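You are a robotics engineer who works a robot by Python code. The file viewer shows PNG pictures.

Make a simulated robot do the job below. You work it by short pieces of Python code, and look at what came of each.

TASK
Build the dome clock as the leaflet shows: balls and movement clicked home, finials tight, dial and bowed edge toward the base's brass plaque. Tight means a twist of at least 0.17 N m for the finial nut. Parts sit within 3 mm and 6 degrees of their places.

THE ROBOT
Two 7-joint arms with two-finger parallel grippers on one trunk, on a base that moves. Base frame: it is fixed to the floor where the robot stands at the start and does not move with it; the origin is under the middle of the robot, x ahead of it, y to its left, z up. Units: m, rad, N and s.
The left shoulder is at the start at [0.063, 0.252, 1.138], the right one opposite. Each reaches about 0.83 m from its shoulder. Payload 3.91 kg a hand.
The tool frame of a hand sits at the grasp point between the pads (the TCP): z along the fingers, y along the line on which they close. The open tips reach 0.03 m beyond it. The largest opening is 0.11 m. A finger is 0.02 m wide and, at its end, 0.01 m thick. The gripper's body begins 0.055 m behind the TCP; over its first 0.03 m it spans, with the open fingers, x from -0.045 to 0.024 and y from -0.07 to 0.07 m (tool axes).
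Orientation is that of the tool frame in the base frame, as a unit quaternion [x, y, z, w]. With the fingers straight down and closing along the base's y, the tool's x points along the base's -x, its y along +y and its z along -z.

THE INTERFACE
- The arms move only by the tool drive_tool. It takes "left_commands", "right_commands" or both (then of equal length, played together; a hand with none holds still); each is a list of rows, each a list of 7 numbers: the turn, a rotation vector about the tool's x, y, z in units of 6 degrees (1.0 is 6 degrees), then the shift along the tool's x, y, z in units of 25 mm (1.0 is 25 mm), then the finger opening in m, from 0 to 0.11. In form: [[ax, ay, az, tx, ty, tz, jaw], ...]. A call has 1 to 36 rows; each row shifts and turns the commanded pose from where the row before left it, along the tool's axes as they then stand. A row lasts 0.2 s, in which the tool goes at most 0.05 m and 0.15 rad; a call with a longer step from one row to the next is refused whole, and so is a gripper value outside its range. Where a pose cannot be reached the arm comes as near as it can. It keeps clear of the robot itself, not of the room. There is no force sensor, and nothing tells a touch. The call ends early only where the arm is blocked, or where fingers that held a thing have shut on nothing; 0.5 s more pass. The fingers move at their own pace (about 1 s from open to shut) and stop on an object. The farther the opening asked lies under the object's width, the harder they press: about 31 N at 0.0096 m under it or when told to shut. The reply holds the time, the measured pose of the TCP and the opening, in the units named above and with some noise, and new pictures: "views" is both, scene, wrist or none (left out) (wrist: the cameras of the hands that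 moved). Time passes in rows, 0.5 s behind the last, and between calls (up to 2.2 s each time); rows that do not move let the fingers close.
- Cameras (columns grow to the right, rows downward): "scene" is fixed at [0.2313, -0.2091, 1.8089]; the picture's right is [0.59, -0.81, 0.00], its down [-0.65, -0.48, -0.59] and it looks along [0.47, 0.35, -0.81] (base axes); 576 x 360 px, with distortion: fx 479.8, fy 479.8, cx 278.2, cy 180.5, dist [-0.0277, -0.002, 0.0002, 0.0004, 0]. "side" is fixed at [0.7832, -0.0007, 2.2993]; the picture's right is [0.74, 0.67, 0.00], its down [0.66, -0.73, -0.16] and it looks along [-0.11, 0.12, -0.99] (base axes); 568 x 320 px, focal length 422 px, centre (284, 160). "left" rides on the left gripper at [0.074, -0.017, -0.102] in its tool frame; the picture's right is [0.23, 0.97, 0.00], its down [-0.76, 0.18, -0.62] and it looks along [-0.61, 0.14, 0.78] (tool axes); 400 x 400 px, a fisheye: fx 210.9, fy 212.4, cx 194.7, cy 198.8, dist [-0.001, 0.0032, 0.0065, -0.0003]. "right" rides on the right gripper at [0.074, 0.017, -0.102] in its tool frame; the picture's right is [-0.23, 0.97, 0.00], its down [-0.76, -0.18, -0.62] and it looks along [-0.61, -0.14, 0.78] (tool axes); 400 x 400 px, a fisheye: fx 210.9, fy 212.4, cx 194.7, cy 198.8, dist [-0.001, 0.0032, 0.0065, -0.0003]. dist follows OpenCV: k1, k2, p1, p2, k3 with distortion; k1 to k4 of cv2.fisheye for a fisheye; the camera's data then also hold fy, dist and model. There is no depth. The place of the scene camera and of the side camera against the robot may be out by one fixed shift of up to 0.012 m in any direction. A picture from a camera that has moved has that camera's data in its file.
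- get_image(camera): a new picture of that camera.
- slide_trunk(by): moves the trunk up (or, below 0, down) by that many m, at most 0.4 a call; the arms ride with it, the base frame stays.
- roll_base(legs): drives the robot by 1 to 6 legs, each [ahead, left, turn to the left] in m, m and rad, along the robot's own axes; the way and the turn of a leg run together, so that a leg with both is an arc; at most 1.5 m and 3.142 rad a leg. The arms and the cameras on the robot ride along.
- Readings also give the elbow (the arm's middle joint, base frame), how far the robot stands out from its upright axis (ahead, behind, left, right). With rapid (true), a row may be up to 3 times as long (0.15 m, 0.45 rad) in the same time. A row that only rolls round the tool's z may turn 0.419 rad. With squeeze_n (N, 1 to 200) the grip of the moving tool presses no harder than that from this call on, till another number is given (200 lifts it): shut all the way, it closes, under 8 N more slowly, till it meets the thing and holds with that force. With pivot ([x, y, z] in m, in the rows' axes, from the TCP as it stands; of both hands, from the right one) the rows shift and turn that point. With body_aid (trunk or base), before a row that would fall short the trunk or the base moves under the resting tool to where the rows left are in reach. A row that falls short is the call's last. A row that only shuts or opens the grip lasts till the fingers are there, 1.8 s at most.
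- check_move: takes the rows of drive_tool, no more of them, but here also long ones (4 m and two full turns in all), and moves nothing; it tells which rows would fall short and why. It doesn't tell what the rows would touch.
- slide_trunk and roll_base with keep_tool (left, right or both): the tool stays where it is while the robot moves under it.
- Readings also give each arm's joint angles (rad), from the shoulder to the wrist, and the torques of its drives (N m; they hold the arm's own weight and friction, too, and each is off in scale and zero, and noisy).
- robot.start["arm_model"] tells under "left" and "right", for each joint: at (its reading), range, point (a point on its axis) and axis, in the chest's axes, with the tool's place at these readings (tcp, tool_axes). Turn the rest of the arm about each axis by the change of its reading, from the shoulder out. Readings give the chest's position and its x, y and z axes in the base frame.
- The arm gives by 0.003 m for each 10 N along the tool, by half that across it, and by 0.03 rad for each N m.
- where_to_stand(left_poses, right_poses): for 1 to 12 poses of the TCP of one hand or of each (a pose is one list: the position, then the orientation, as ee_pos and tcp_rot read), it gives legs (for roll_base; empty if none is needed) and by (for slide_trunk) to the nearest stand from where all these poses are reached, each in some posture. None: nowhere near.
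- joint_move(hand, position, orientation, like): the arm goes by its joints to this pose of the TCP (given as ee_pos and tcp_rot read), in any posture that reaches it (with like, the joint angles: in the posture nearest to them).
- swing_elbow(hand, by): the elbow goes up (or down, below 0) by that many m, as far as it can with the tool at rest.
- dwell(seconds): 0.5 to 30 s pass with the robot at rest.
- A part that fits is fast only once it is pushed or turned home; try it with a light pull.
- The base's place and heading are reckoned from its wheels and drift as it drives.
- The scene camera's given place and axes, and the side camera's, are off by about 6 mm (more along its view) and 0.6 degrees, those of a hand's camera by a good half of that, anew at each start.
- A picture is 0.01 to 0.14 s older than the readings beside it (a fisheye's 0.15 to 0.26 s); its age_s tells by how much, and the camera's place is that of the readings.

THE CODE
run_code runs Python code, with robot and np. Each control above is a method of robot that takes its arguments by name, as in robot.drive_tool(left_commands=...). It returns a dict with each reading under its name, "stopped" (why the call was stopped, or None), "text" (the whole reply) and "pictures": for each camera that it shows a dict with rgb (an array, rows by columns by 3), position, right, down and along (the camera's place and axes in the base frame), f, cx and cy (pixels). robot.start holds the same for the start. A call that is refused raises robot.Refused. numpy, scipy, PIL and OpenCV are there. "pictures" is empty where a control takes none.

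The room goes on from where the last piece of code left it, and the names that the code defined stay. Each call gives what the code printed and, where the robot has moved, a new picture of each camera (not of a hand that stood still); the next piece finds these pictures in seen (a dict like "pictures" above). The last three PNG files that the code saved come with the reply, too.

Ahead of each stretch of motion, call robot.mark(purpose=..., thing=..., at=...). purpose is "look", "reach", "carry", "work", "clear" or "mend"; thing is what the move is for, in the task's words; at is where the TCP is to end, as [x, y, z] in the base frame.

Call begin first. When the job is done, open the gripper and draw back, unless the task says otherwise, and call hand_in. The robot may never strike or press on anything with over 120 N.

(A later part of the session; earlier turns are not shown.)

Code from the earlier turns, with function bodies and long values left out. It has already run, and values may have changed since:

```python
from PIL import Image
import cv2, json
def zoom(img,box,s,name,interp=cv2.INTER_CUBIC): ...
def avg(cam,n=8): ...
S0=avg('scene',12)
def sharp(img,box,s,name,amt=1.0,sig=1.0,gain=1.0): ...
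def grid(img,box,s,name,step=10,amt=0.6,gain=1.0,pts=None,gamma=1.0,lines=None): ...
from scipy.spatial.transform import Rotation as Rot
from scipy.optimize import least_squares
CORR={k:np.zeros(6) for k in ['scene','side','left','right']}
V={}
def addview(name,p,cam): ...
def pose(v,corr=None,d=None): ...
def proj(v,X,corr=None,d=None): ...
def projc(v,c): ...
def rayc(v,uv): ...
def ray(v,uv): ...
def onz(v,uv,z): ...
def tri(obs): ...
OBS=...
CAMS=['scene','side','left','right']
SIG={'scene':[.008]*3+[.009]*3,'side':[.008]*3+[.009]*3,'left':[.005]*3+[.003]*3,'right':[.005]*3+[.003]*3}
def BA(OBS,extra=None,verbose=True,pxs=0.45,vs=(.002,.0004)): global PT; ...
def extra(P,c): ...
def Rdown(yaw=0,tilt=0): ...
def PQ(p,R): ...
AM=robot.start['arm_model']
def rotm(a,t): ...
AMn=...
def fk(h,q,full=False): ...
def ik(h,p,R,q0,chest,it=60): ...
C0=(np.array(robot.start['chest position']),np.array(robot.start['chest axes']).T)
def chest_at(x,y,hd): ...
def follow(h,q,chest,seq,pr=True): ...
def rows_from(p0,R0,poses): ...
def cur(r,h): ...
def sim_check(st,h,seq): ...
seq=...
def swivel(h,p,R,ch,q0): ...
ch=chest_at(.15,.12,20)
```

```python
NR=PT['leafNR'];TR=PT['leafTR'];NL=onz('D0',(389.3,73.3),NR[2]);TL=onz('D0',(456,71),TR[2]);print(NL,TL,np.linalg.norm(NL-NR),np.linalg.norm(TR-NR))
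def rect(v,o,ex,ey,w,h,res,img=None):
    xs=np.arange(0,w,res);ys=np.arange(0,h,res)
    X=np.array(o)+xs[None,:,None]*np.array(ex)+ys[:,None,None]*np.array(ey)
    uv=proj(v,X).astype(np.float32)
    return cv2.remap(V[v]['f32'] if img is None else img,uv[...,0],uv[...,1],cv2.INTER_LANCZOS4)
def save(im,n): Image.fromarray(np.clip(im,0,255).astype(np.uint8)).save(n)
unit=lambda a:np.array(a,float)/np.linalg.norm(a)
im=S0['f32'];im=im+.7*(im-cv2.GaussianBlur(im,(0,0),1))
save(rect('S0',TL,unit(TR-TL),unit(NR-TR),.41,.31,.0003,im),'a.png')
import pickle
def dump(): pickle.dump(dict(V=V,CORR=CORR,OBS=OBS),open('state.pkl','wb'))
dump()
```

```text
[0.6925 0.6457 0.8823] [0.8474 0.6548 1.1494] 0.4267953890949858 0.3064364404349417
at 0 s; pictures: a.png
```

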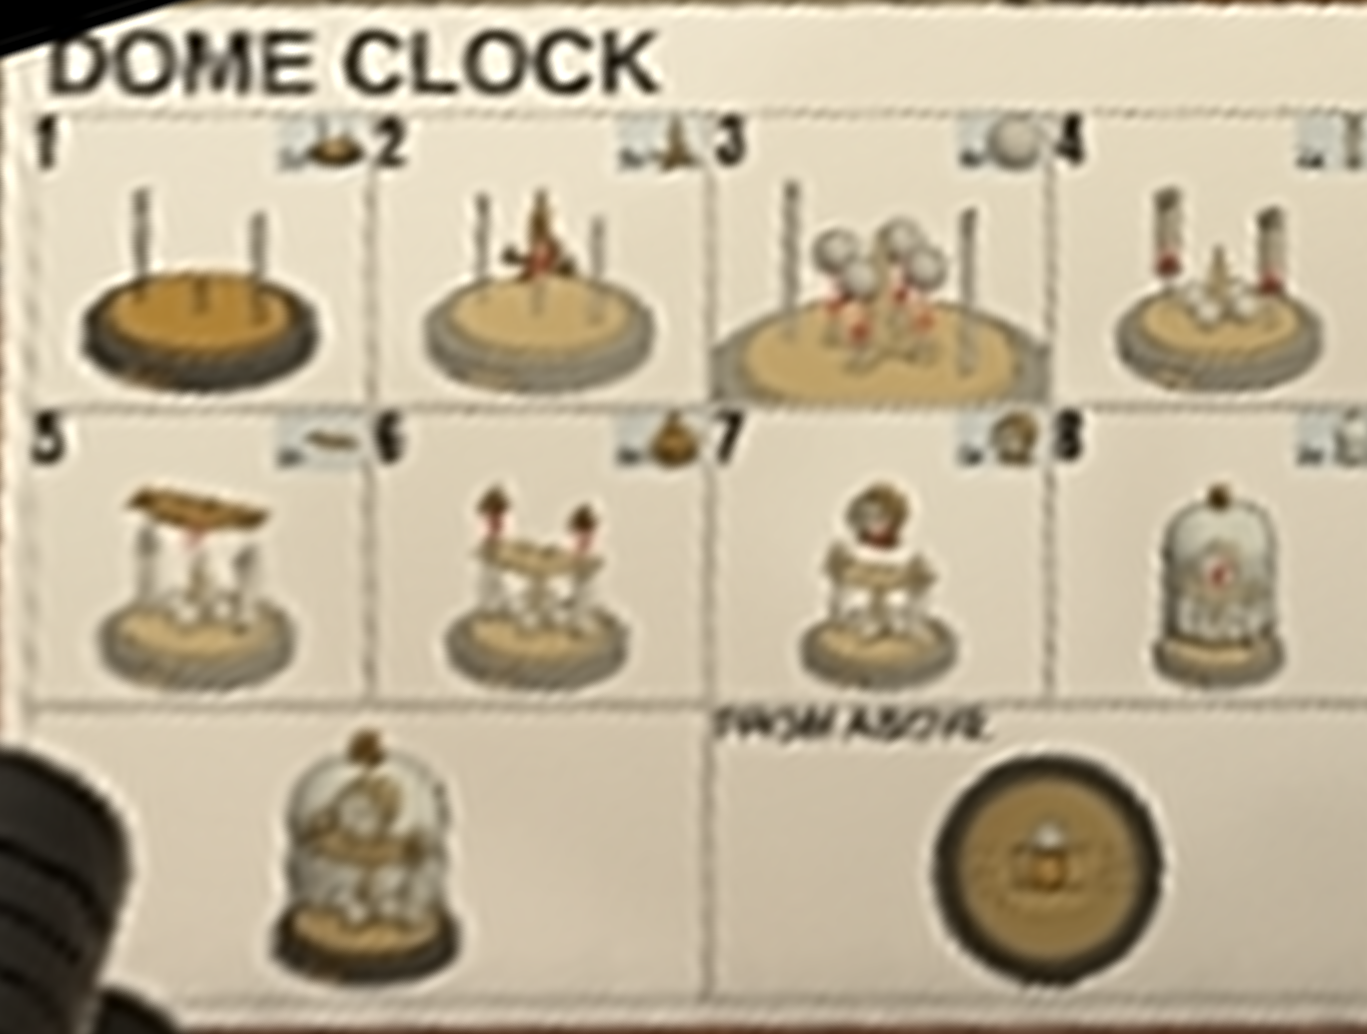

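```python
robot.mark(purpose="reach",thing="pendulum",at=[.853,-.123,.96])
r=robot.roll_base(legs=[[0.167,0.119,0.262]])
print(r['text'])
for k,v in r['pictures'].items(): print(k,{a:b for a,b in v.items() if a!='rgb'})
```

```text
t: 2.3
left_ee_pos: [0.5256, 0.4965, 1.1406]
left_tcp_rot: [-0.129, 0.992, 0.0, 0.0]
left_gripper_width: 0.1101
left_joint angles: [2.218, 0.845, -1.208, 1.845, -1.297, 2.011, -2.056]
left_joint torques: [15.9, -0.95, 6.89, -1.54, -0.08, 0.0, -0.02]
left_elbow: [0.3175, 0.6777, 1.1947]
right_ee_pos: [0.5814, 0.0899, 1.1324]
right_tcp_rot: [-0.128, 0.992, 0.0, 0.0]
right_gripper_width: 0.11
right_joint angles: [2.147, 0.62, -1.103, 1.99, 1.895, -2.011, 1.466]
right_joint torques: [14.27, 1.11, 6.46, -0.1, 0.0, 0.19, 0.05]
right_elbow: [0.5943, -0.1868, 1.1816]
trunk travel left (down, up): [-0.402, 0.113]
robot x, y, heading: [0.1521, 0.1363, 0.256]
stands out: [0.503, 0.291, 0.558, 0.498]
chest position: [0.1961, 0.1464, 1.1476]
chest axes: [[0.8645, 0.2276, -0.4481], [-0.2546, 0.9671, 0.0001], [0.4334, 0.1139, 0.894]]
scene {'position': array([ 0.2313, -0.2091,  1.8089]), 'right': array([ 0.593 , -0.8052,  0.    ]), 'down': array([-0.6519, -0.4801, -0.587 ]), 'along': array([ 0.4727,  0.3481, -0.8096]), 'f': 479.8, 'cx': 278.2, 'cy': 180.5, 'fy': 479.8, 'dist': array([-0.0277, -0.002 ,  0.0002,  0.0004,  0.    ]), 'model': 'radial', 'age_s': 0.087}
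at 2 s; pictures: scene, right, left, side
```

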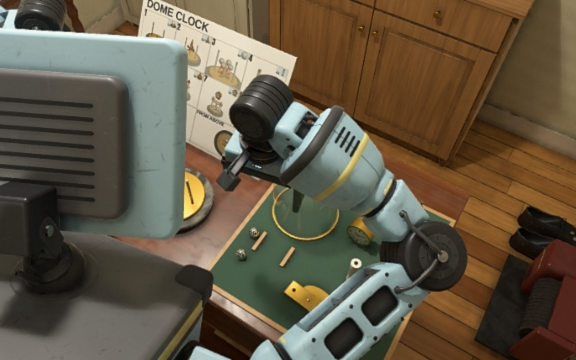

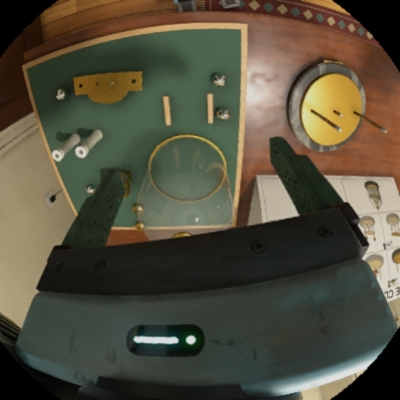

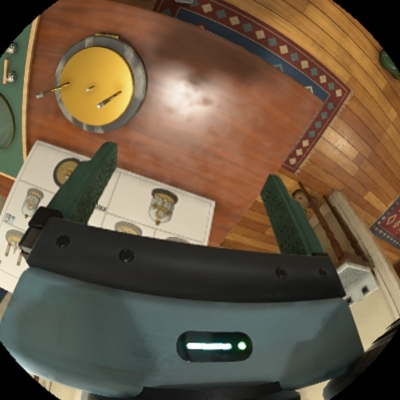

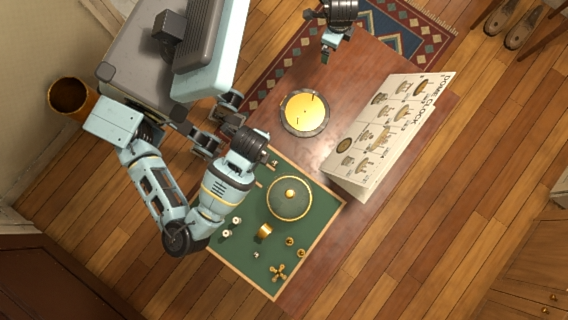

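```python
r=robot.get_image(camera='right');print(r['text'],r.keys())
def snap(name,cam,n=10):
    ims=[];ps=[];Rs=[];rs=[]
    for i in range(n):
        r=robot.get_image(camera=cam);p=r['pictures'][cam];rs.append(r)
        ims.append(p['rgb'].astype(np.float32));ps.append(p['position']);Rs.append([p['right'],p['down'],p['along']])
    p=dict(p);p['f32']=np.mean(ims,0);p.pop('rgb');p['position']=np.mean(ps,0);p['right'],p['down'],p['along']=np.mean(Rs,0)
    v=addview(name,p,cam);v['psd']=np.std(ps,0);v['Rsd']=np.std(Rs,0).max()
    return v
for n,c in(('R1','right'),('L1','left')):
    v=snap(n,c);print(v['p'],v['psd'],v['Rsd'],seen[c]['position'])
grid(V['R1']['f32'],(10,15,260,245),5,'a.png');
grid(V['R1']['f32'],(240,45,400,200),7,'b.png');
grid(V['L1']['f32'],(0,20,160,160),7,'c.png');
```

```text
taken dict_keys(['stopped', 'text', 'taken', 'pictures'])
[0.506  0.0859 1.2347] [0. 0. 0.] 2.220446049250313e-16 [0.506  0.0859 1.2347]
[0.4585 0.4588 1.2437] [0. 0. 0.] 1.1102230246251565e-16 [0.4585 0.4588 1.2437]
at 2 s; pictures: a.png, b.png, c.png
```

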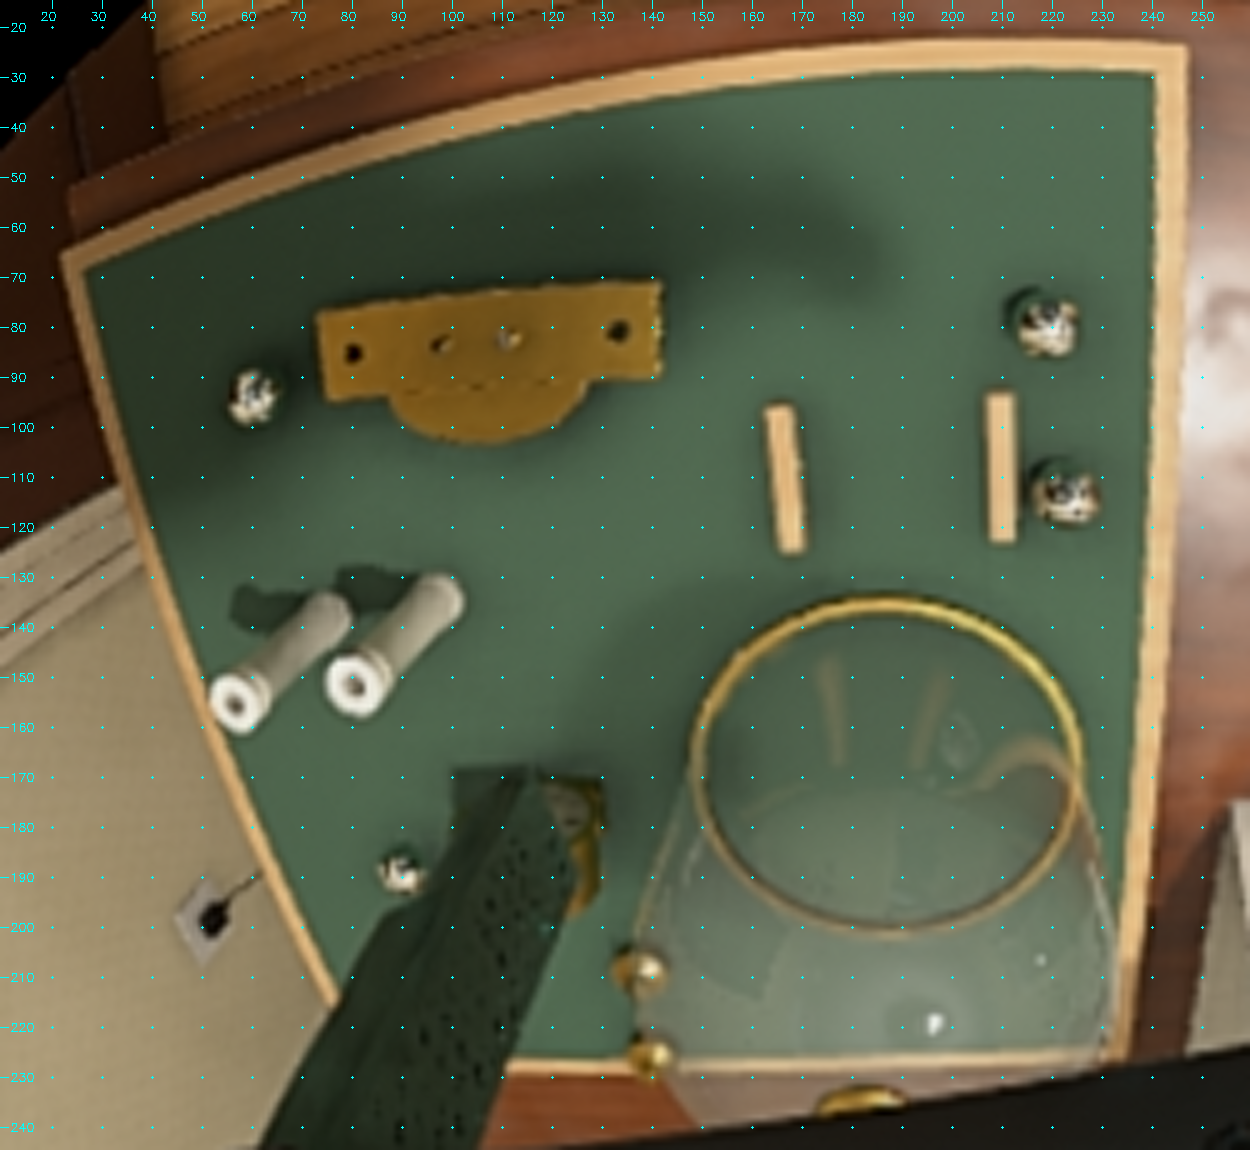

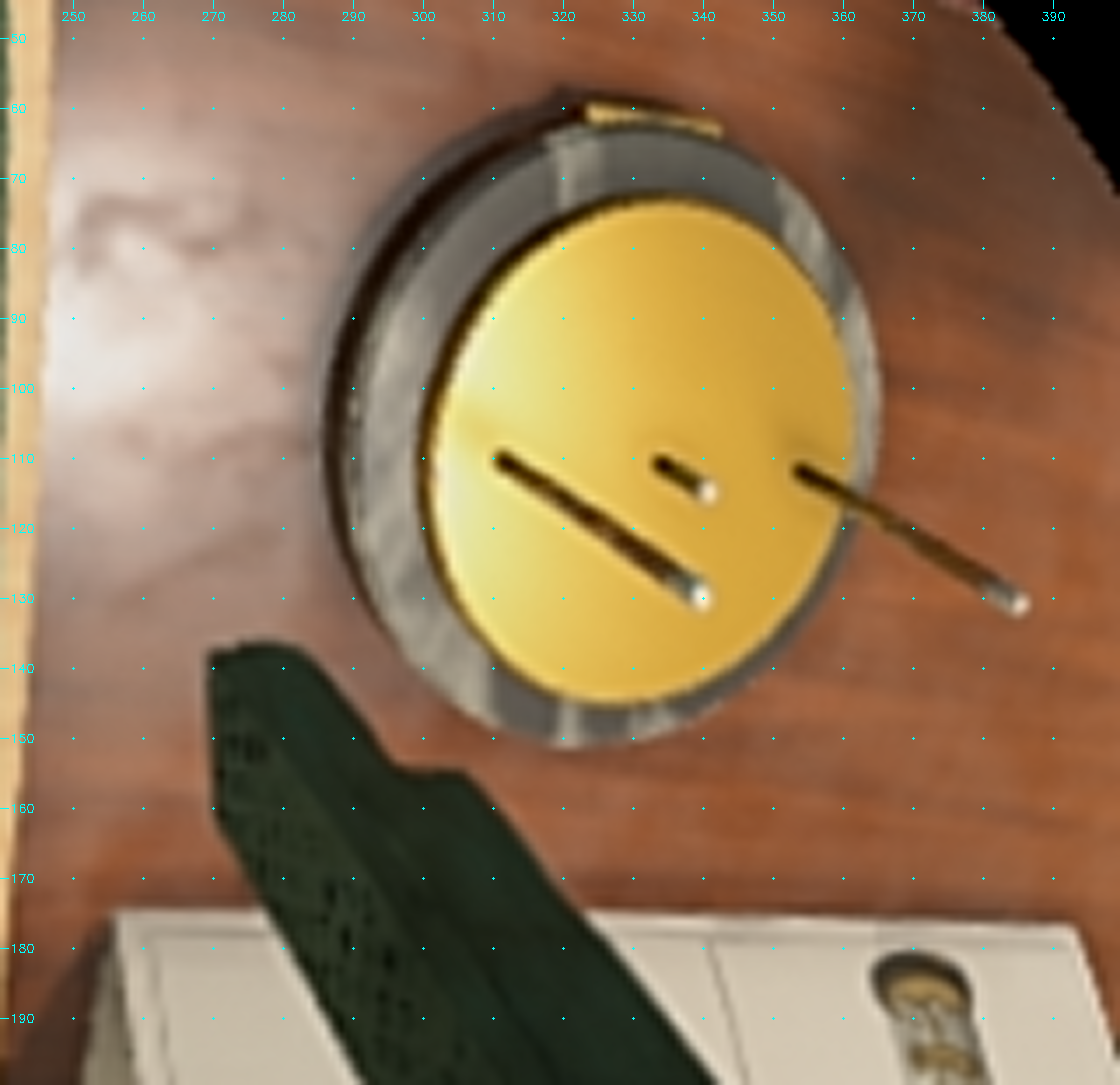

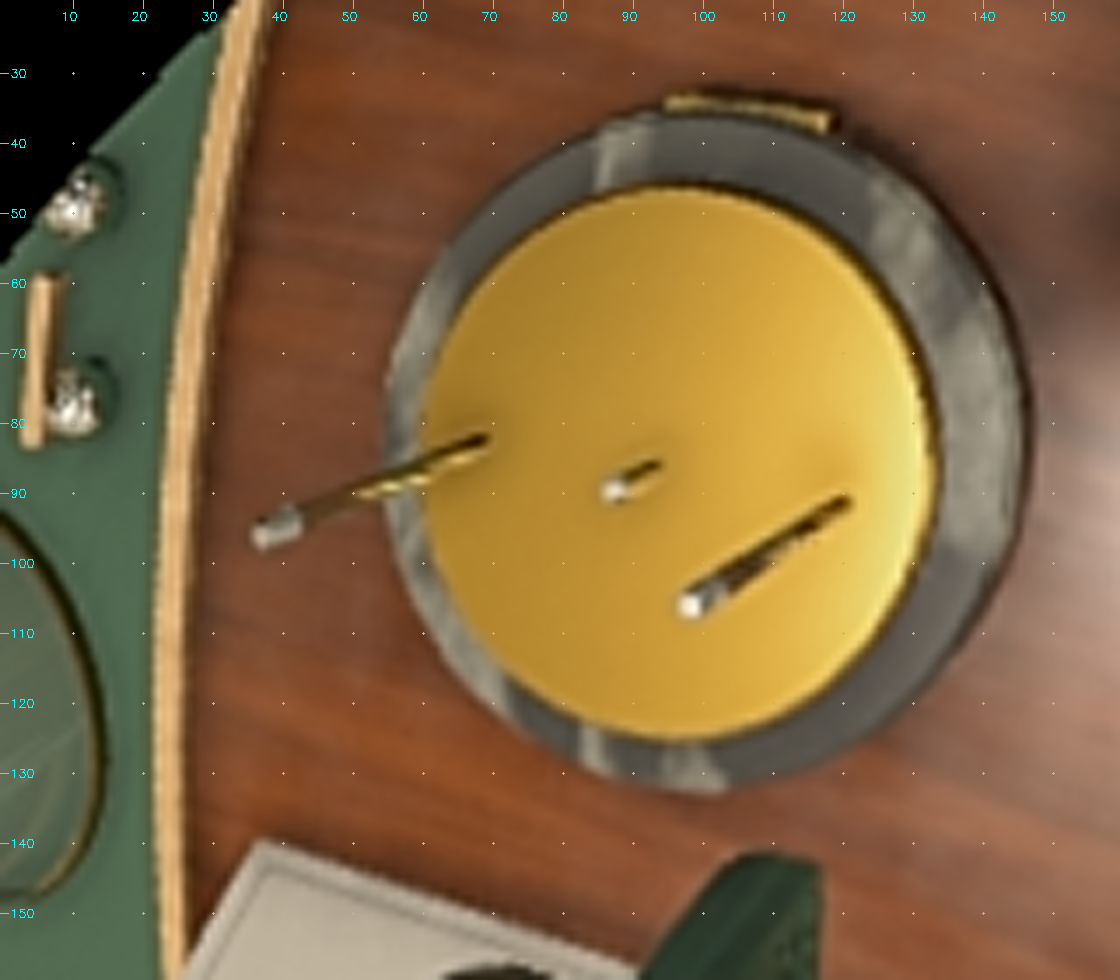

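```python
for h,n in(('left','L0'),('right','R0')):
    p=C0[0]+C0[1]@AMn[h]['tcp'];R=C0[1]@AMn[h]['R']
    print(h,p,robot.start[h+'_ee_pos'],R.T@(V[n]['p']-p));print((R.T@V[n]['R']).T)
new={'R1':{'trayNL':(247.3,23.6),'trayNR':(21.3,65.3),'trayFL':(234.6,227.3),'ballA':(219.2,80.1),'ballB':(223.5,114.1),'ballC':(60.1,94),'ballD':(89.8,189.2),'pil1':(80.7,151.9),'pil2':(56.7,155.5),'plH1':(133.3,80.7),'plH2':(80.3,85.2),'plP1':(110.8,82.7),'rodRt':(339.8,129.7),'rodRb':(311.3,110),'rodLt':(385.3,130.8),'rodLb':(353.8,111.5),'pint':(340.7,114.9),'pinb':(333.8,110.6),'leafNR':(256,174.6)},
'L1':{'ballB':(10,77.8),'rodRt':(37,96),'rodRb':(68.3,82.2),'rodLt':(98.1,106.2),'rodLb':(120,91.2),'pint':(87,89.7),'pinb':(93.3,85.9),'leafNR':(37,139.5)}}
def addobs(new):
    for v,o in new.items():
        for k,uv in o.items(): OBS.setdefault(k,{})[v]=tuple(float(a) for a in uv)
addobs(new)
OLD=['L0','R0'];ODO=np.zeros(3)
for k in OLD: V[k]['p_raw']=V[k]['p'].copy();V[k]['R_raw']=V[k]['R'].copy()
def setodo(o):
    Rz=Rot.from_rotvec([0,0,o[2]]).as_matrix()
    for k in OLD: V[k]['p']=Rz@V[k]['p_raw']+[o[0],o[1],0];V[k]['R']=Rz@V[k]['R_raw']
def BA(OBS,extra=None,verbose=True,pxs=0.35,vs=(.0015,.0003),show=None):
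    global PT,ODO
    names=[k for k in OBS if len(OBS[k])>1]; X0=np.array([tri(OBS[k])[0] for k in names])
    vn=sorted({v for k in names for v in OBS[k] if V[v]['cam'] in('left','right')})
    byv={}
    for i,k in enumerate(names):
        for v,uv in OBS[k].items(): byv.setdefault(v,[]).append((i,uv))
    byv={v:(np.array([a for a,b in l]),np.array([b for a,b in l],float)) for v,l in byv.items()}
    def unpack(x):
        c={k:x[6*i:6*i+6] for i,k in enumerate(CAMS)}
        d={k:x[27+6*i:33+6*i] for i,k in enumerate(vn)}
        return c,d,x[27+6*len(vn):].reshape(-1,3)
    def f(x):
        c,d,X=unpack(x);r=[x[24:27]/[.004,.004,.008]];setodo(x[24:27])
        for v,(ii,uv) in byv.items(): r.append(((proj(v,X[ii],c,d.get(v))-uv)/pxs).ravel())
        for k in CAMS: r.append(c[k]/SIG[k])
        for k in vn: r.append(d[k]/([vs[0]]*3+[vs[1]]*3))
        if extra: r.append(np.array(extra(dict(zip(names,X)),c)))
        return np.concatenate(r)
    x0=np.concatenate([CORR[k] for k in CAMS]+[ODO]+[V[k]['d'] for k in vn]+[X0.ravel()])
    s=least_squares(f,x0,loss='soft_l1',f_scale=2,x_scale=.001,max_nfev=25)
    c,d,X=unpack(s.x);CORR.update(c);ODO=s.x[24:27];setodo(ODO)
    for k in vn: V[k]['d']=d[k]
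    PT=dict(zip(names,X))
    cov=np.linalg.inv(s.jac.T@s.jac);sd=np.sqrt(np.diag(cov));cs,ds,Xs=unpack(sd)
    print('odo',ODO,'cost',s.cost)
    for k in CAMS: print(k,c[k],cs[k])
    for k in vn: print(k,(d[k]*1000).round(1))
    if verbose:
        for i,k in enumerate(names):
            if show is None or k in show: print(k,X[i],(Xs[i]*1000).round(1),' '.join('%s(%.1f,%.1f)'%(v,*(proj(v,X[i])-uv)) for v,uv in OBS[k].items()))
    return s
s=BA(OBS,extra)
```

```text
left [0.453  0.2532 1.1404] [0.4539, 0.2534, 1.1408] [ 0.0741 -0.0181 -0.1031]
[[ 0.2291  0.9734 -0.0002]
 [-0.7609  0.1789 -0.6237]
 [-0.6071  0.143   0.7816]]
right [ 0.4038 -0.1541  1.1327] [0.4046, -0.1542, 1.1336] [ 0.0741  0.0152 -0.1024]
[[-0.2266  0.974   0.0007]
 [-0.7616 -0.1768 -0.6233]
 [-0.607  -0.1419  0.7819]]
odo [ 0.0004 -0.0002 -0.0037] cost 31.745237700272693
scene [-0.0009  0.0001 -0.0067 -0.0061  0.0116 -0.0042] [0.0037 0.0036 0.0031 0.0041 0.0043 0.0045]
side [ 0.002  -0.0018  0.0067 -0.0084  0.0047  0.0018] [0.0036 0.0043 0.0034 0.0061 0.0051 0.0063]
left [-0.0069  0.0007  0.0054  0.0005 -0.001  -0.0007] [0.0032 0.003  0.0031 0.0024 0.0023 0.0022]
right [-0.003   0.0026 -0.003   0.0012  0.003   0.0014] [0.0028 0.0027 0.0028 0.0023 0.0024 0.0022]
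L0 [ 0.6 -0.7  0.2 -0.1  0.  -0.1]
L1 [-1.2  0.8  0.2  0.1 -0.   0.1]
R0 [-0.5  0.8  0.3  0.1  0.1 -0. ]
R1 [ 0.3 -0.6 -0.5 -0.1 -0.   0.1]
trayNL [0.4518 0.1647 0.8891] [2.4 2.3 3.4] D0(0.1,0.1) L0(-0.2,0.0) R0(0.1,-0.2) R1(0.1,0.1)
trayNR [ 0.4829 -0.2356  0.8892] [2.9 3.6 3.5] D0(0.3,-0.1) R0(-0.2,-0.0) R1(-0.0,0.0)
trayFR [ 0.9027 -0.2026  0.8891] [3.9 3.7 3.5] D0(-0.0,-0.1) S0(0.1,-0.0)
trayFL [0.872  0.1961 0.8893] [3.5 2.7 3.5] D0(-0.2,0.1) S0(0.3,-0.3) R1(0.2,-0.4)
ballA [0.5477 0.1263 0.9008] [2.4 2.3 3.3] D0(-0.0,0.3) S0(0.1,-0.0) L0(0.2,-0.2) R0(-0.3,0.1) R1(0.1,-0.1)
ballB [0.6038 0.1366 0.9004] [2.5 2.4 3.3] D0(0.2,-0.4) S0(-0.2,-0.2) L0(-0.3,-0.1) R0(0.3,0.0) R1(-0.4,0.2) L1(0.1,-0.1)
ballC [ 0.5547 -0.1455  0.9004] [2.8 3.2 3.3] D0(-0.2,-0.0) L0(-0.0,0.0) R0(0.2,0.2) R1(-0.1,-0.1)
ballD [ 0.76   -0.1287  0.9008] [3.2 3.2 3.4] D0(-0.0,0.0) S0(0.2,0.2) L0(0.2,0.2) R1(0.1,-0.2)
pil1 [ 0.6421 -0.0875  0.9615] [2.8 3.  3.1] D0(-0.0,-0.0) S0(-0.0,0.1) L0(0.0,0.2) R1(-0.0,-0.0)
pil2 [ 0.6459 -0.1375  0.9616] [2.9 3.2 3.1] D0(0.1,-0.0) S0(0.1,-0.0) L0(-0.0,-0.1) R1(0.0,-0.1)
plH1 [ 0.5497 -0.0082  0.8946] [2.6 2.7 3.4] D0(0.0,0.0) S0(-0.0,0.2) L0(-0.0,-0.1) R1(0.1,0.2)
plH2 [ 0.5464 -0.1046  0.8945] [2.7 3.  3.4] D0(-0.0,0.0) L0(0.0,-0.0) R0(0.2,-0.0) R1(-0.2,0.0)
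plP1 [ 0.5488 -0.0445  0.9004] [2.6 2.8 3.4] D0(0.3,-0.0) L0(-0.1,-0.1) R0(-0.1,-0.1) R1(0.1,0.1)
plP2 [ 0.5483 -0.0687  0.9003] [2.7 2.9 3.4] D0(-0.1,0.2) L0(-0.1,-0.1) R0(0.2,0.1)
rodRt [0.574  0.2855 1.    ] [2.4 2.2 2.9] D0(0.1,0.2) S0(-0.0,0.0) L0(0.0,0.2) R1(0.1,-0.2) L1(-0.1,-0.2)
rodRb [0.5739 0.2855 0.9122] [2.4 2.2 3.3] D0(0.1,-0.3) S0(-0.1,0.1) L0(-0.1,-0.2) R1(-0.1,0.1) L1(0.1,0.6)
rodLt [0.5577 0.3804 1.0001] [2.4 2.3 2.9] D0(-0.0,-0.1) L0(-0.0,0.2) R1(0.0,-0.0) L1(0.1,-0.5)
rodLb [0.5575 0.3803 0.912 ] [2.4 2.3 3.3] D0(-0.2,-0.1) L0(-0.1,0.2) R1(-0.1,0.1) L1(0.1,0.3)
pint [0.5658 0.333  0.935 ] [2.4 2.3 3.2] S0(0.3,-0.3) L0(-0.1,-0.1) R1(0.2,-0.1) L1(0.1,-0.4)
pinb [0.5657 0.3329 0.9121] [2.4 2.3 3.3] D0(-0.0,-0.1) S0(0.1,0.3) L0(0.1,0.0) R1(-0.0,-0.0) L1(-0.1,0.6)
leafNR [0.7263 0.2176 0.8859] [2.9 2.4 3.5] D0(-0.2,-0.0) S0(-0.5,0.1) L0(0.2,-0.2) R0(-0.2,0.1) R1(-0.2,0.4) L1(-0.0,0.0)
leafTR [0.8761 0.2256 1.152 ] [3.4 2.7 3.1] D0(0.0,-0.0) S0(0.0,0.0)
knob [0.7186 0.0796 1.0854] [2.9 2.6 3.3] D0(0.0,-0.1) S0(0.0,0.0)
fin1 [ 0.8126 -0.0255  0.9006] [3.4 3.  3.8] D0(-0.1,-0.0) S0(0.0,-0.1)
fin2 [ 0.8654 -0.0283  0.9007] [3.6 3.1 3.8] D0(0.1,-0.1) S0(0.0,0.1)
penA [ 0.828  -0.1285  0.8963] [3.5 3.3 3.7] D0(0.0,0.0) S0(-0.0,0.0)
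penB [ 0.8481 -0.1011  0.8963] [3.6 3.3 3.7] D0(-0.0,0.0) S0(-0.0,-0.0)
penC [ 0.8554 -0.1492  0.8963] [3.6 3.4 3.7] D0(-0.0,-0.0) S0(0.0,-0.0)
penT [ 0.8493 -0.1237  0.9604] [3.7 3.4 4. ] D0(-0.3,1.0) S0(-0.5,-0.1)
at 2 s; pictures: none, as the robot has not moved
```

```python
def mount(h):
    a=np.radians(13.17)*(1 if h=='right' else -1);Rz=Rot.from_rotvec([0,0,a]).as_matrix()
    R=Rz@np.array([[0,1,0],[-.78182,0,-.62350],[-.62350,0,.78182]]).T
    return Rz@np.array([.076,0,-.1022]),R
def tool_of(v):
    if isinstance(v,str):v=V[v]
    mp,mR=mount(v['cam']);R=v['R']@mR.T;return v['p']-R@mp,R
def ang(R):
    # yaw and the lean of the tool's z
    return np.degrees(np.arctan2(-R[1,0],-R[0,0])).round(2),R[:,2]
for n in('R1','L1'):
    p,R=tool_of(n);print(n,p,ang(R))
for i in range(4):
    r=robot.dwell(seconds=.5);print(r['right_ee_pos'],r['right_tcp_rot'],r['left_ee_pos'],r['robot x, y, heading'],r['chest position'],robot.get_image(camera='right')['pictures']['right']['position'])
```

```text
R1 [0.5821 0.0879 1.1326] (np.float64(14.72), array([ 0.0011, -0.0004, -1.    ]))
L1 [0.5256 0.4942 1.1414] (np.float64(14.73), array([-0.0004, -0.0019, -1.    ]))
[0.5818, 0.0903, 1.1323] [-0.128, 0.992, 0.0, 0.0] [0.526, 0.4968, 1.1404] [0.1522, 0.1364, 0.258] [0.1965, 0.1467, 1.1476] [0.5064 0.0863 1.2346]
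[0.5818, 0.0903, 1.1323] [-0.128, 0.992, 0.0, 0.0] [0.526, 0.4969, 1.1404] [0.1522, 0.1364, 0.258] [0.1966, 0.1468, 1.1476] [0.5065 0.0864 1.2346]
[0.5818, 0.0904, 1.1323] [-0.128, 0.992, 0.0, 0.0] [0.526, 0.4969, 1.1403] [0.1522, 0.1364, 0.258] [0.1966, 0.1468, 1.1476] [0.5065 0.0864 1.2346]
[0.5818, 0.0903, 1.1323] [-0.128, 0.992, 0.0, 0.0] [0.526, 0.4969, 1.1403] [0.1522, 0.1364, 0.258] [0.1966, 0.1468, 1.1476] [0.5065 0.0864 1.2346]
at 4 s; pictures: scene, side
```

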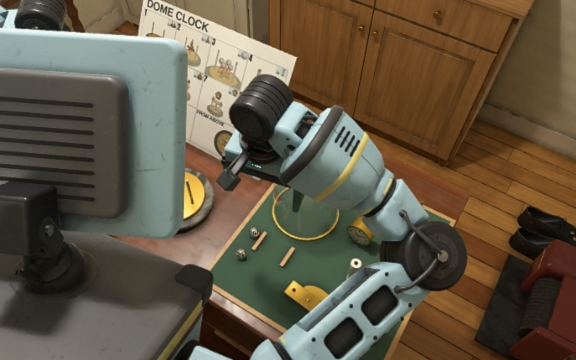

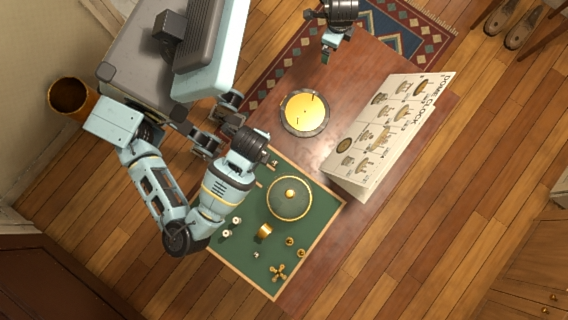

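```python
from scipy.spatial.transform import Slerp
LAST=r
def chest(): return np.array(LAST['chest position']),np.array(LAST['chest axes']).T
def toolnow(h):
    p=robot.get_image(camera=h)['pictures'][h];v=addview('_tmp',p,h);return tool_of(v)
CMD={h:toolnow(h) for h in('left','right')};JAW={'left':.11,'right':.11}
def path(p0,R0,j0,wps,v=.03,w=.12,blend=.04,ease=(True,True),vend=.25):
    """wps: list of (p,R,jaw); corners are rounded; returns one pose a row"""
    P=[np.array(p0,float)];Rs=[R0];J=[j0]
    for p,R,j in wps:
        P.append(np.array(p,float));Rs.append(Rs[-1] if R is None else R);J.append(J[-1] if j is None else j)
    n=len(P)-1;P=np.array(P);L=np.linalg.norm(np.diff(P,axis=0),axis=1)+1e-9
    u=np.linspace(0,n,400*n+1);X=np.stack([np.interp(u,range(n+1),P[:,k]) for k in range(3)],1)
    for i in range(1,n):
        bl=blend[i-1] if np.ndim(blend) else blend
        a=min(.5,bl/L[i-1]);b=min(.5,bl/L[i])
        if a+b<1e-6: continue
        m=(u>=i-a)&(u<=i+b);t=np.interp(u[m],[i-a,i,i+b],[0,.5,1])[:,None]
        X[m]=(1-t)**2*(P[i]+a*(P[i-1]-P[i]))+2*t*(1-t)*P[i]+t**2*(P[i]+b*(P[i+1]-P[i]))
    sl=Slerp(range(n+1),Rot.from_matrix(np.array(Rs)));RR=sl(u)
    da=(RR[:-1].inv()*RR[1:]).magnitude();dl=np.linalg.norm(np.diff(X,axis=0),axis=1)
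    s=np.r_[0,np.cumsum(np.maximum(dl/v,da/w)+1e-9)];T=s[-1]
    sp=np.ones_like(s)
    if ease[0]: sp=np.minimum(sp,np.sqrt(.3**2+s/2.0))
    if ease[1]: sp=np.minimum(sp,np.sqrt(vend**2+(T-s)/2.5))
    tt=np.r_[0,np.cumsum(np.diff(s)/sp[1:])];N=max(1,int(np.ceil(tt[-1])))
    uu=np.interp(np.linspace(0,tt[-1],N+1)[1:],tt,u);uu[-1]=n
    return [(np.array([np.interp(a,u,X[:,k]) for k in range(3)]),sl(a).as_matrix(),float(np.interp(a,range(n+1),J))) for a in uu]
def plan(h,wps,**k): return path(*CMD[h],JAW[h],wps,**k)
def more(ps,wps,**k): return ps+path(*ps[-1],wps,**k)
def chk(h,ps): return len(ps),robot.check_move(**{h+'_commands':rows_from(*CMD[h],ps)})['text']
LOG=[]
def run(h,ps,quiet=False,**k):
    global LAST
    r=robot.drive_tool(**{h+'_commands':rows_from(*CMD[h],ps)},**k);LAST=r
    CMD[h]=(ps[-1][0].copy(),ps[-1][1].copy());JAW[h]=ps[-1][2]
    p,R=toolnow(h);LOG.append((h,CMD[h],p,R,{a:b for a,b in r.items() if a!='pictures'}))
    if not quiet or r['stopped']:
        print(h,'t',r['t'],'stop',r['stopped'],'tcp',p,'err mm',((p-CMD[h][0])*1000).round(1),'rot err',(Rot.from_matrix(R@CMD[h][1].T).as_rotvec()*1000).round(1),'read-cam',((r[h+'_ee_pos']-p)*1000).round(1),'jaw',r[h+'_gripper_width'])
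        print('   q',r[h+'_joint angles'],'tau',r[h+'_joint torques'],'elbow',r[h+'_elbow'],'chest',r['chest position'])
    return r
def Raxes(z,x):
    z=unit(z);x=np.array(x,float);x=unit(x-z*(x@z));return np.stack([x,np.cross(z,x),z],1)
az=lambda a:np.array([np.cos(np.radians(a)),np.sin(np.radians(a)),0])
RL=Raxes(az(-52)+[0,0,-.05],az(38));camL=PT['pinb']*[1,1,0]+.22*az(120)+[0,0,.962];pL=camL-RL@mount('left')[0];print(pL,pL+.03*RL[:,2])
Rm=Slerp([0,1],Rot.from_matrix(np.array([CMD['left'][1],RL])))
psL=plan('left',[([.46,.47,1.06],Rm(.75).as_matrix(),.02),(pL,RL,0.012)],w=.14)
print(chk('left',psL))
follow('left',LAST['left_joint angles'],chest(),[('',p,R) for p,R,j in psL[2::3]+psL[-1:]])
psR=plan('right',[([.69,-.10,1.11],None,.08),([.849,-.126,1.015],Rdown(9),.045)],v=.04,blend=.1)
print(chk('right',psR))
```

```text
[0.4607 0.3968 0.9742] [0.4792 0.3732 0.9727]
(23, 'left hand would fall short: row 9, 10, 11, 12, 13, 14, 15, 16, 17, 18, 19, 20, 21, 22, 23 (row 9: joint 4 at its end (1 is at the shoulder); short by 0.003 m and 0.052 rad; another posture of the arm reaches the last pose; with body_aid the robot looks for a place from which the rows are in reach)')
           [ 2.2   0.92 -1.18  2.04 -1.43  1.92 -2.2 ] err 0.000 max 0.000 elbow [0.3  0.69 1.19]
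           [ 2.14  1.05 -1.14  2.31 -1.63  1.74 -2.43] err 0.000 max 0.000 elbow [0.26 0.71 1.17]
           [ 2.03  1.23 -1.11  2.51 -1.84  1.47 -2.71] err 0.006 max 0.006 elbow [0.2  0.72 1.15]
           [ 2.97  1.36 -2.27  2.51 -1.95  0.87 -3.  ] err 0.041 max 0.041 elbow [0.14 0.72 1.2 ]
           [ 2.97  1.45 -2.57  2.51 -2.56  0.41 -3.  ] err 0.060 max 0.060 elbow [0.12 0.73 1.17]
           [ 2.8   1.48 -2.57  2.51 -2.86  0.14 -3.  ] err 0.065 max 0.065 elbow [0.11 0.73 1.15]
code9:25: RuntimeWarning: divide by zero encountered in scalar divide
  dq*=min(1,.3/np.abs(dq).max());q=np.clip(q+dq,rng[:,0],rng[:,1])
           [ 2.97  1.15 -2.57  2.51 -2.86  0.1  -3.  ] err 0.131 max 0.131 elbow [0.18 0.71 1.24]
           [ 2.97  1.05 -2.57  2.51 -2.86  0.09 -3.  ] err 0.147 max 0.147 elbow [0.2  0.7  1.27]
(13, 'every row is in reach')
at 4 s; pictures: scene, side
```

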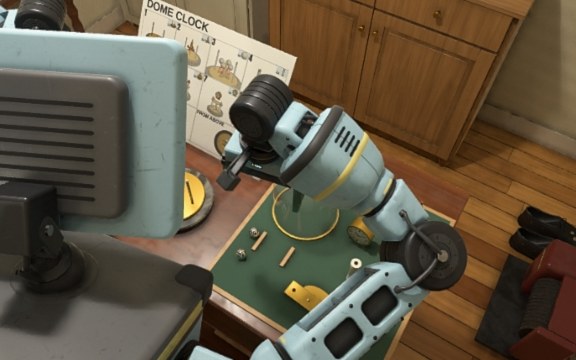

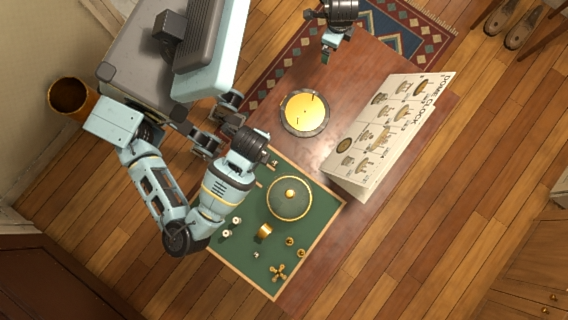

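```python
q0=np.array(LAST['left_joint angles'])
q1,e,el=ik('left',pL,RL,[1.46,1.37,-1.29,2.05,-.54,.69,0.1],chest(),200);print(q1,e,el)
cp,cR=chest();wps=[]
for s in np.linspace(0,1,6)[1:]:
    p,R=fk('left',q0+(q1-q0)*s);p=cp+cR@p;R=cR@R;print(p,p+.03*R[:,2],p+R@mount('left')[0],R[:,2]);wps.append((p,R,.11+(.012-.11)*min(1,s*1.6)))
wps[-1]=(pL,RL,.012)
psL=plan('left',wps,w=.14);print(chk('left',psL))
```

```text
[ 0.928   1.4359 -1.0351  2.3923  0.398   0.286  -0.9416] 1.208845589046231e-05 [0.1103 0.722  1.0825]
[0.4868 0.4309 1.0743] [0.4809 0.416  1.0489] [0.4521 0.4428 1.1963] [-0.1988 -0.4942 -0.8463]
[0.4502 0.3808 1.0627] [0.4424 0.3551 1.0494] [0.4554 0.4399 1.1754] [-0.2621 -0.8558 -0.4461]
[0.445  0.3627 1.069 ] [0.443  0.3328 1.0682] [0.4774 0.461  1.1432] [-0.066  -0.9974 -0.0271]
[0.4622 0.374  1.0462] [0.4715 0.3458 1.0505] [0.4915 0.4959 1.069 ] [ 0.3094 -0.9401  0.1429]
[0.4608 0.3968 0.9742] [0.4792 0.3732 0.9727] [0.4557 0.5235 0.962 ] [ 0.6149 -0.787  -0.0499]
(29, 'every row is in reach')
at 4 s; pictures: scene, side
```

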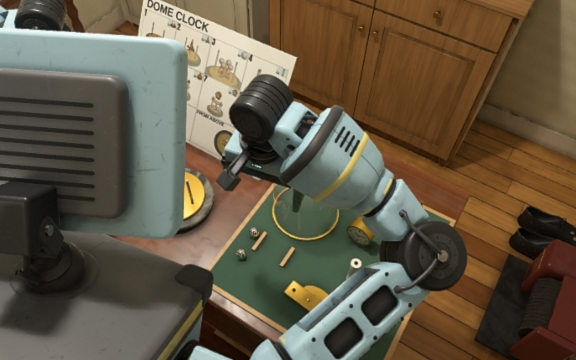

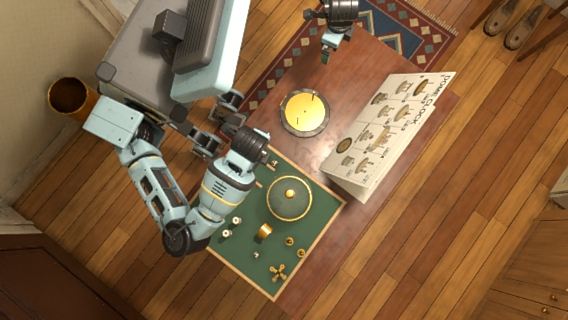

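```python
p0,R0_=CMD['left'];wps=[]
axis=np.cross([0,0,-1],az(-52))
for s in np.linspace(0,1,7)[1:]:
    p=(1-s)**2*p0+2*s*(1-s)*np.array([.47,.42,1.09])+s*s*pL
    R=Rot.from_rotvec(axis*np.radians(87.1)*s).as_matrix()@Rdown(14.7+s*(218-14.7));wps.append((p,R,.11+(.012-.11)*min(1,s*1.6)))
wps[-1]=(pL,RL,.012)
ps2=plan('left',wps,w=.145,vend=.4);c=chk('left',ps2);print(c)
if 'every row' in c[1]: psL=ps2
robot.mark(purpose="look",thing="the base's pin and rods",at=pL.tolist())
r=run('left',psL)
v=snap('L2','left')
grid(v['f32'],(0,0,400,400),3,'a.png',step=20);
```

```text
(29, 'every row is in reach')
left t 10.5 stop None tcp [0.4609 0.3981 0.974 ] err mm [ 0.2  1.3 -0.2] rot err [1.4 0.6 4.2] read-cam [-0.6  0.6 -0.5] jaw 0.0122
   q [1.182, 1.452, -1.306, 2.389, 0.525, 0.304, -1.061] tau [7.66, 8.29, 5.49, 3.13, -0.03, 0.83, -0.03] elbow [0.1139, 0.7228, 1.092] chest [0.1964, 0.1468, 1.1479]
at 10 s; pictures: scene, left, side, a.png
```

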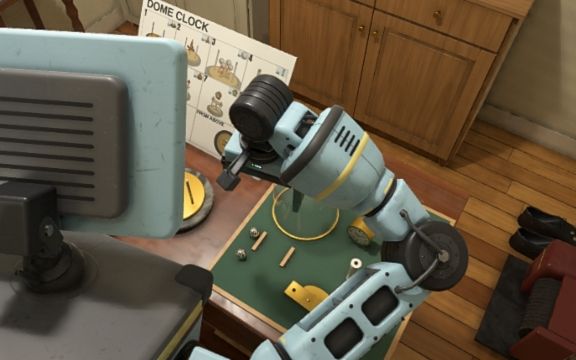

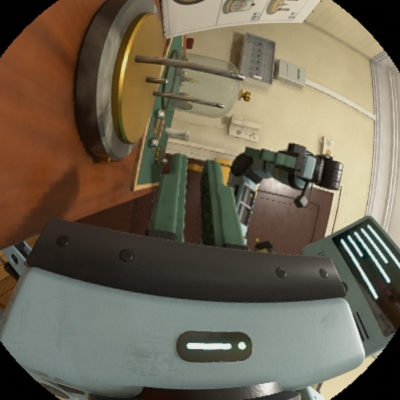

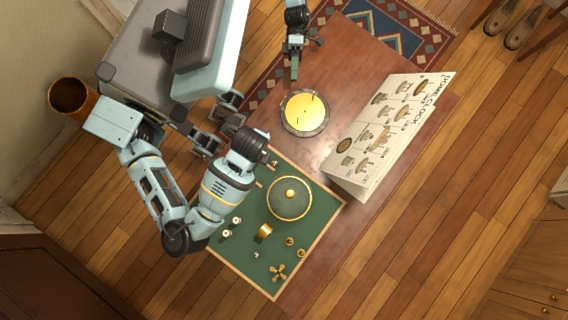

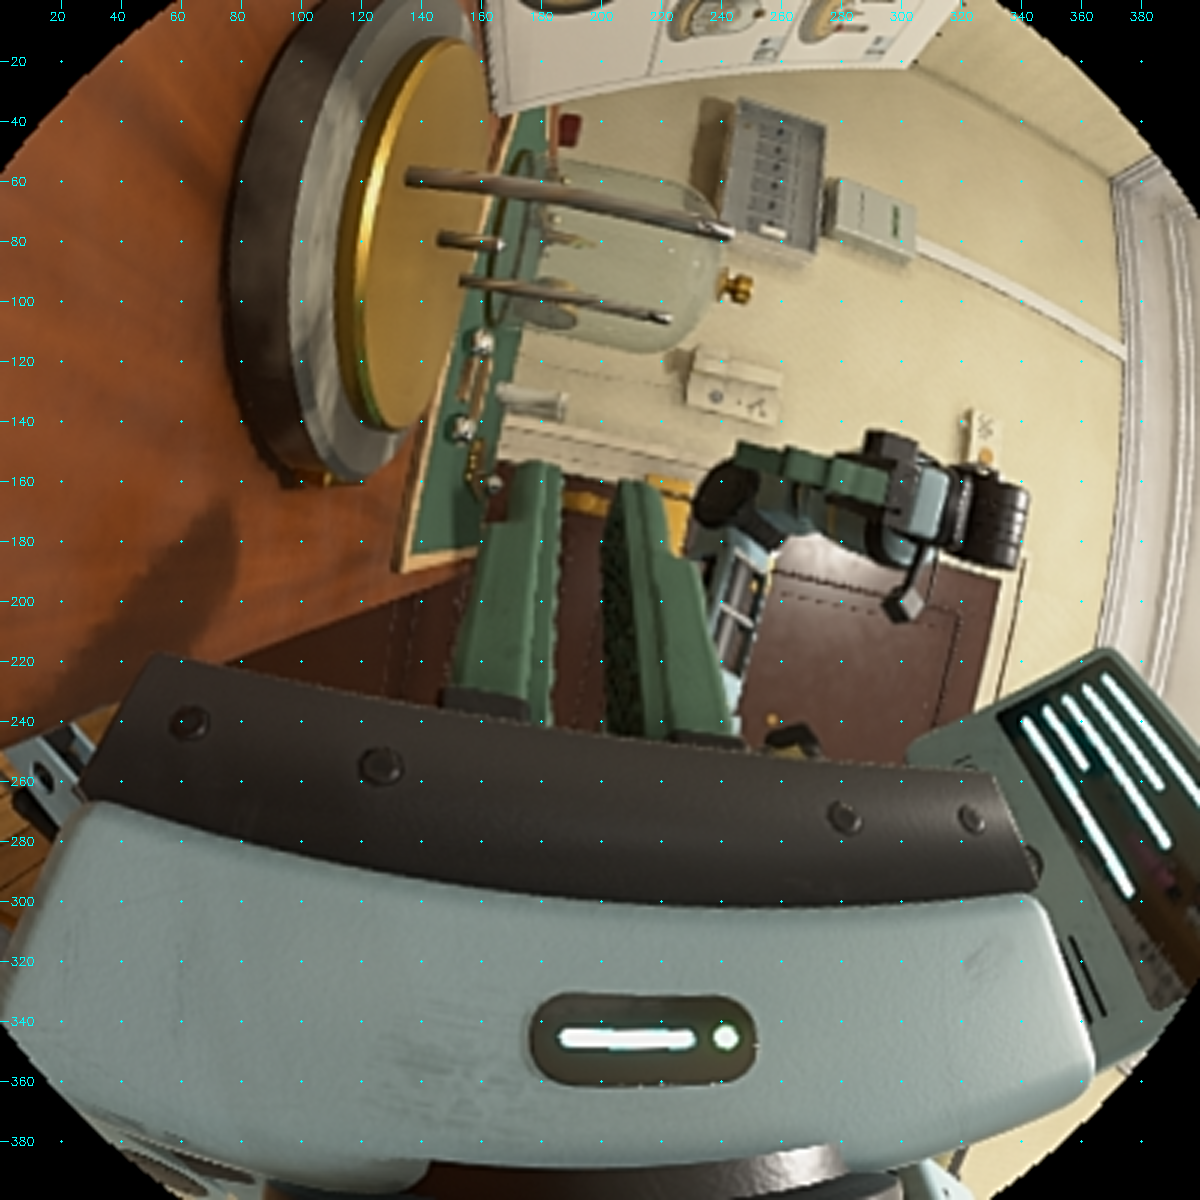

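```python
def vview(v,c,w=.14,h=.14,res=.00013,name='a.png',amt=.6,gamma=1.,step=.01,pts=None,lines=None,ex=None,ey=None,gain=1.):
    """picture laid on an upright plane through c facing the camera; labels: mm from c sideways, z in mm"""
    if isinstance(v,str):v=V[v]
    c=np.array(c,float);R,p=pose(v);flat=ex is not None
    if ex is None:
        d=unit((c-p)*[1,1,0]);ex=np.cross(d,[0,0,1]);ey=np.array([0,0,-1.])
    ex=np.array(ex,float);ey=np.array(ey,float);nrm=np.cross(ex,ey)
    im=v['f32'];im=im+amt*(im-cv2.GaussianBlur(im,(0,0),1))
    o=c-ex*w/2-ey*h/2
    out=np.clip(rect(v,o,ex,ey,w,h,res,im)*gain,0,255);out=np.ascontiguousarray((255*(out/255)**gamma).astype(np.uint8))
    us=np.arange(-int(w/2/step),int(w/2/step)+1)*step
    if flat: zs=np.arange(-int(h/2/step),int(h/2/step)+1)*step;Ys=(zs+h/2)/res
    else: zs=np.arange(np.ceil((c[2]-h/2)/step),np.floor((c[2]+h/2)/step)+1)*step;Ys=(o[2]-zs)/res
    for u in us:
        X=int(round((u+w/2)/res));cv2.putText(out,'%g'%round(u*1000,1),(X-8,12),0,.4,(0,255,255),1)
        for Y in Ys: cv2.circle(out,(X,int(round(Y))),1,(0,255,255),-1)
    for z,Y in zip(zs,Ys): cv2.putText(out,'%g'%round(z*1000,1),(2,int(Y)+4),0,.4,(0,255,255),1)
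    def to(X):
        X=np.atleast_2d(X);d=X-p;Y=p+d*(((c-p)@nrm)/(d@nrm))[:,None]-o;return np.stack([Y@ex,Y@ey],1)/res
    if pts is not None:
        for q in to(np.array(pts)): cv2.drawMarker(out,(int(round(q[0])),int(round(q[1]))),(255,0,255),cv2.MARKER_CROSS,11,1)
    for l in lines or []: cv2.polylines(out,[np.round(to(np.array(l))*16).astype(np.int32)],False,(255,0,255),1,cv2.LINE_AA,4)
    if name: Image.fromarray(out).save(name)
    global PICK
    PICK[name]=(v,o,ex,ey,res,{k:a.copy() for k,a in CORR.items()},v['d'].copy())
    return out
PICK={}
def pick(name,x,y):
    v,o,ex,ey,res,c,d=PICK[name];return proj(v,o+ex*x*res+ey*y*res,c,d)
def pick3(name,x,y):
    v,o,ex,ey,res,c,d=PICK[name];return o+ex*x*res+ey*y*res
vview('L2',PT['pinb']+[0,0,.04],pts=[PT[k] for k in PT]);
grid(V['L2']['f32'],(120,20,270,200),7,'b.png',pts=[proj('L2',PT[k]) for k in PT]);
p,R=CMD['right']
grid(V['L2']['f32'],(225,130,350,215),9,'c.png',pts=[proj('L2',p+R@np.array(x)) for x in([0.01,.055,.03],[-0.01,.055,.03],[0.01,-.055,.03],[-0.01,-.055,.03],mount('right')[0])]);
```

```text
at 10 s; pictures: a.png, b.png, c.png
```

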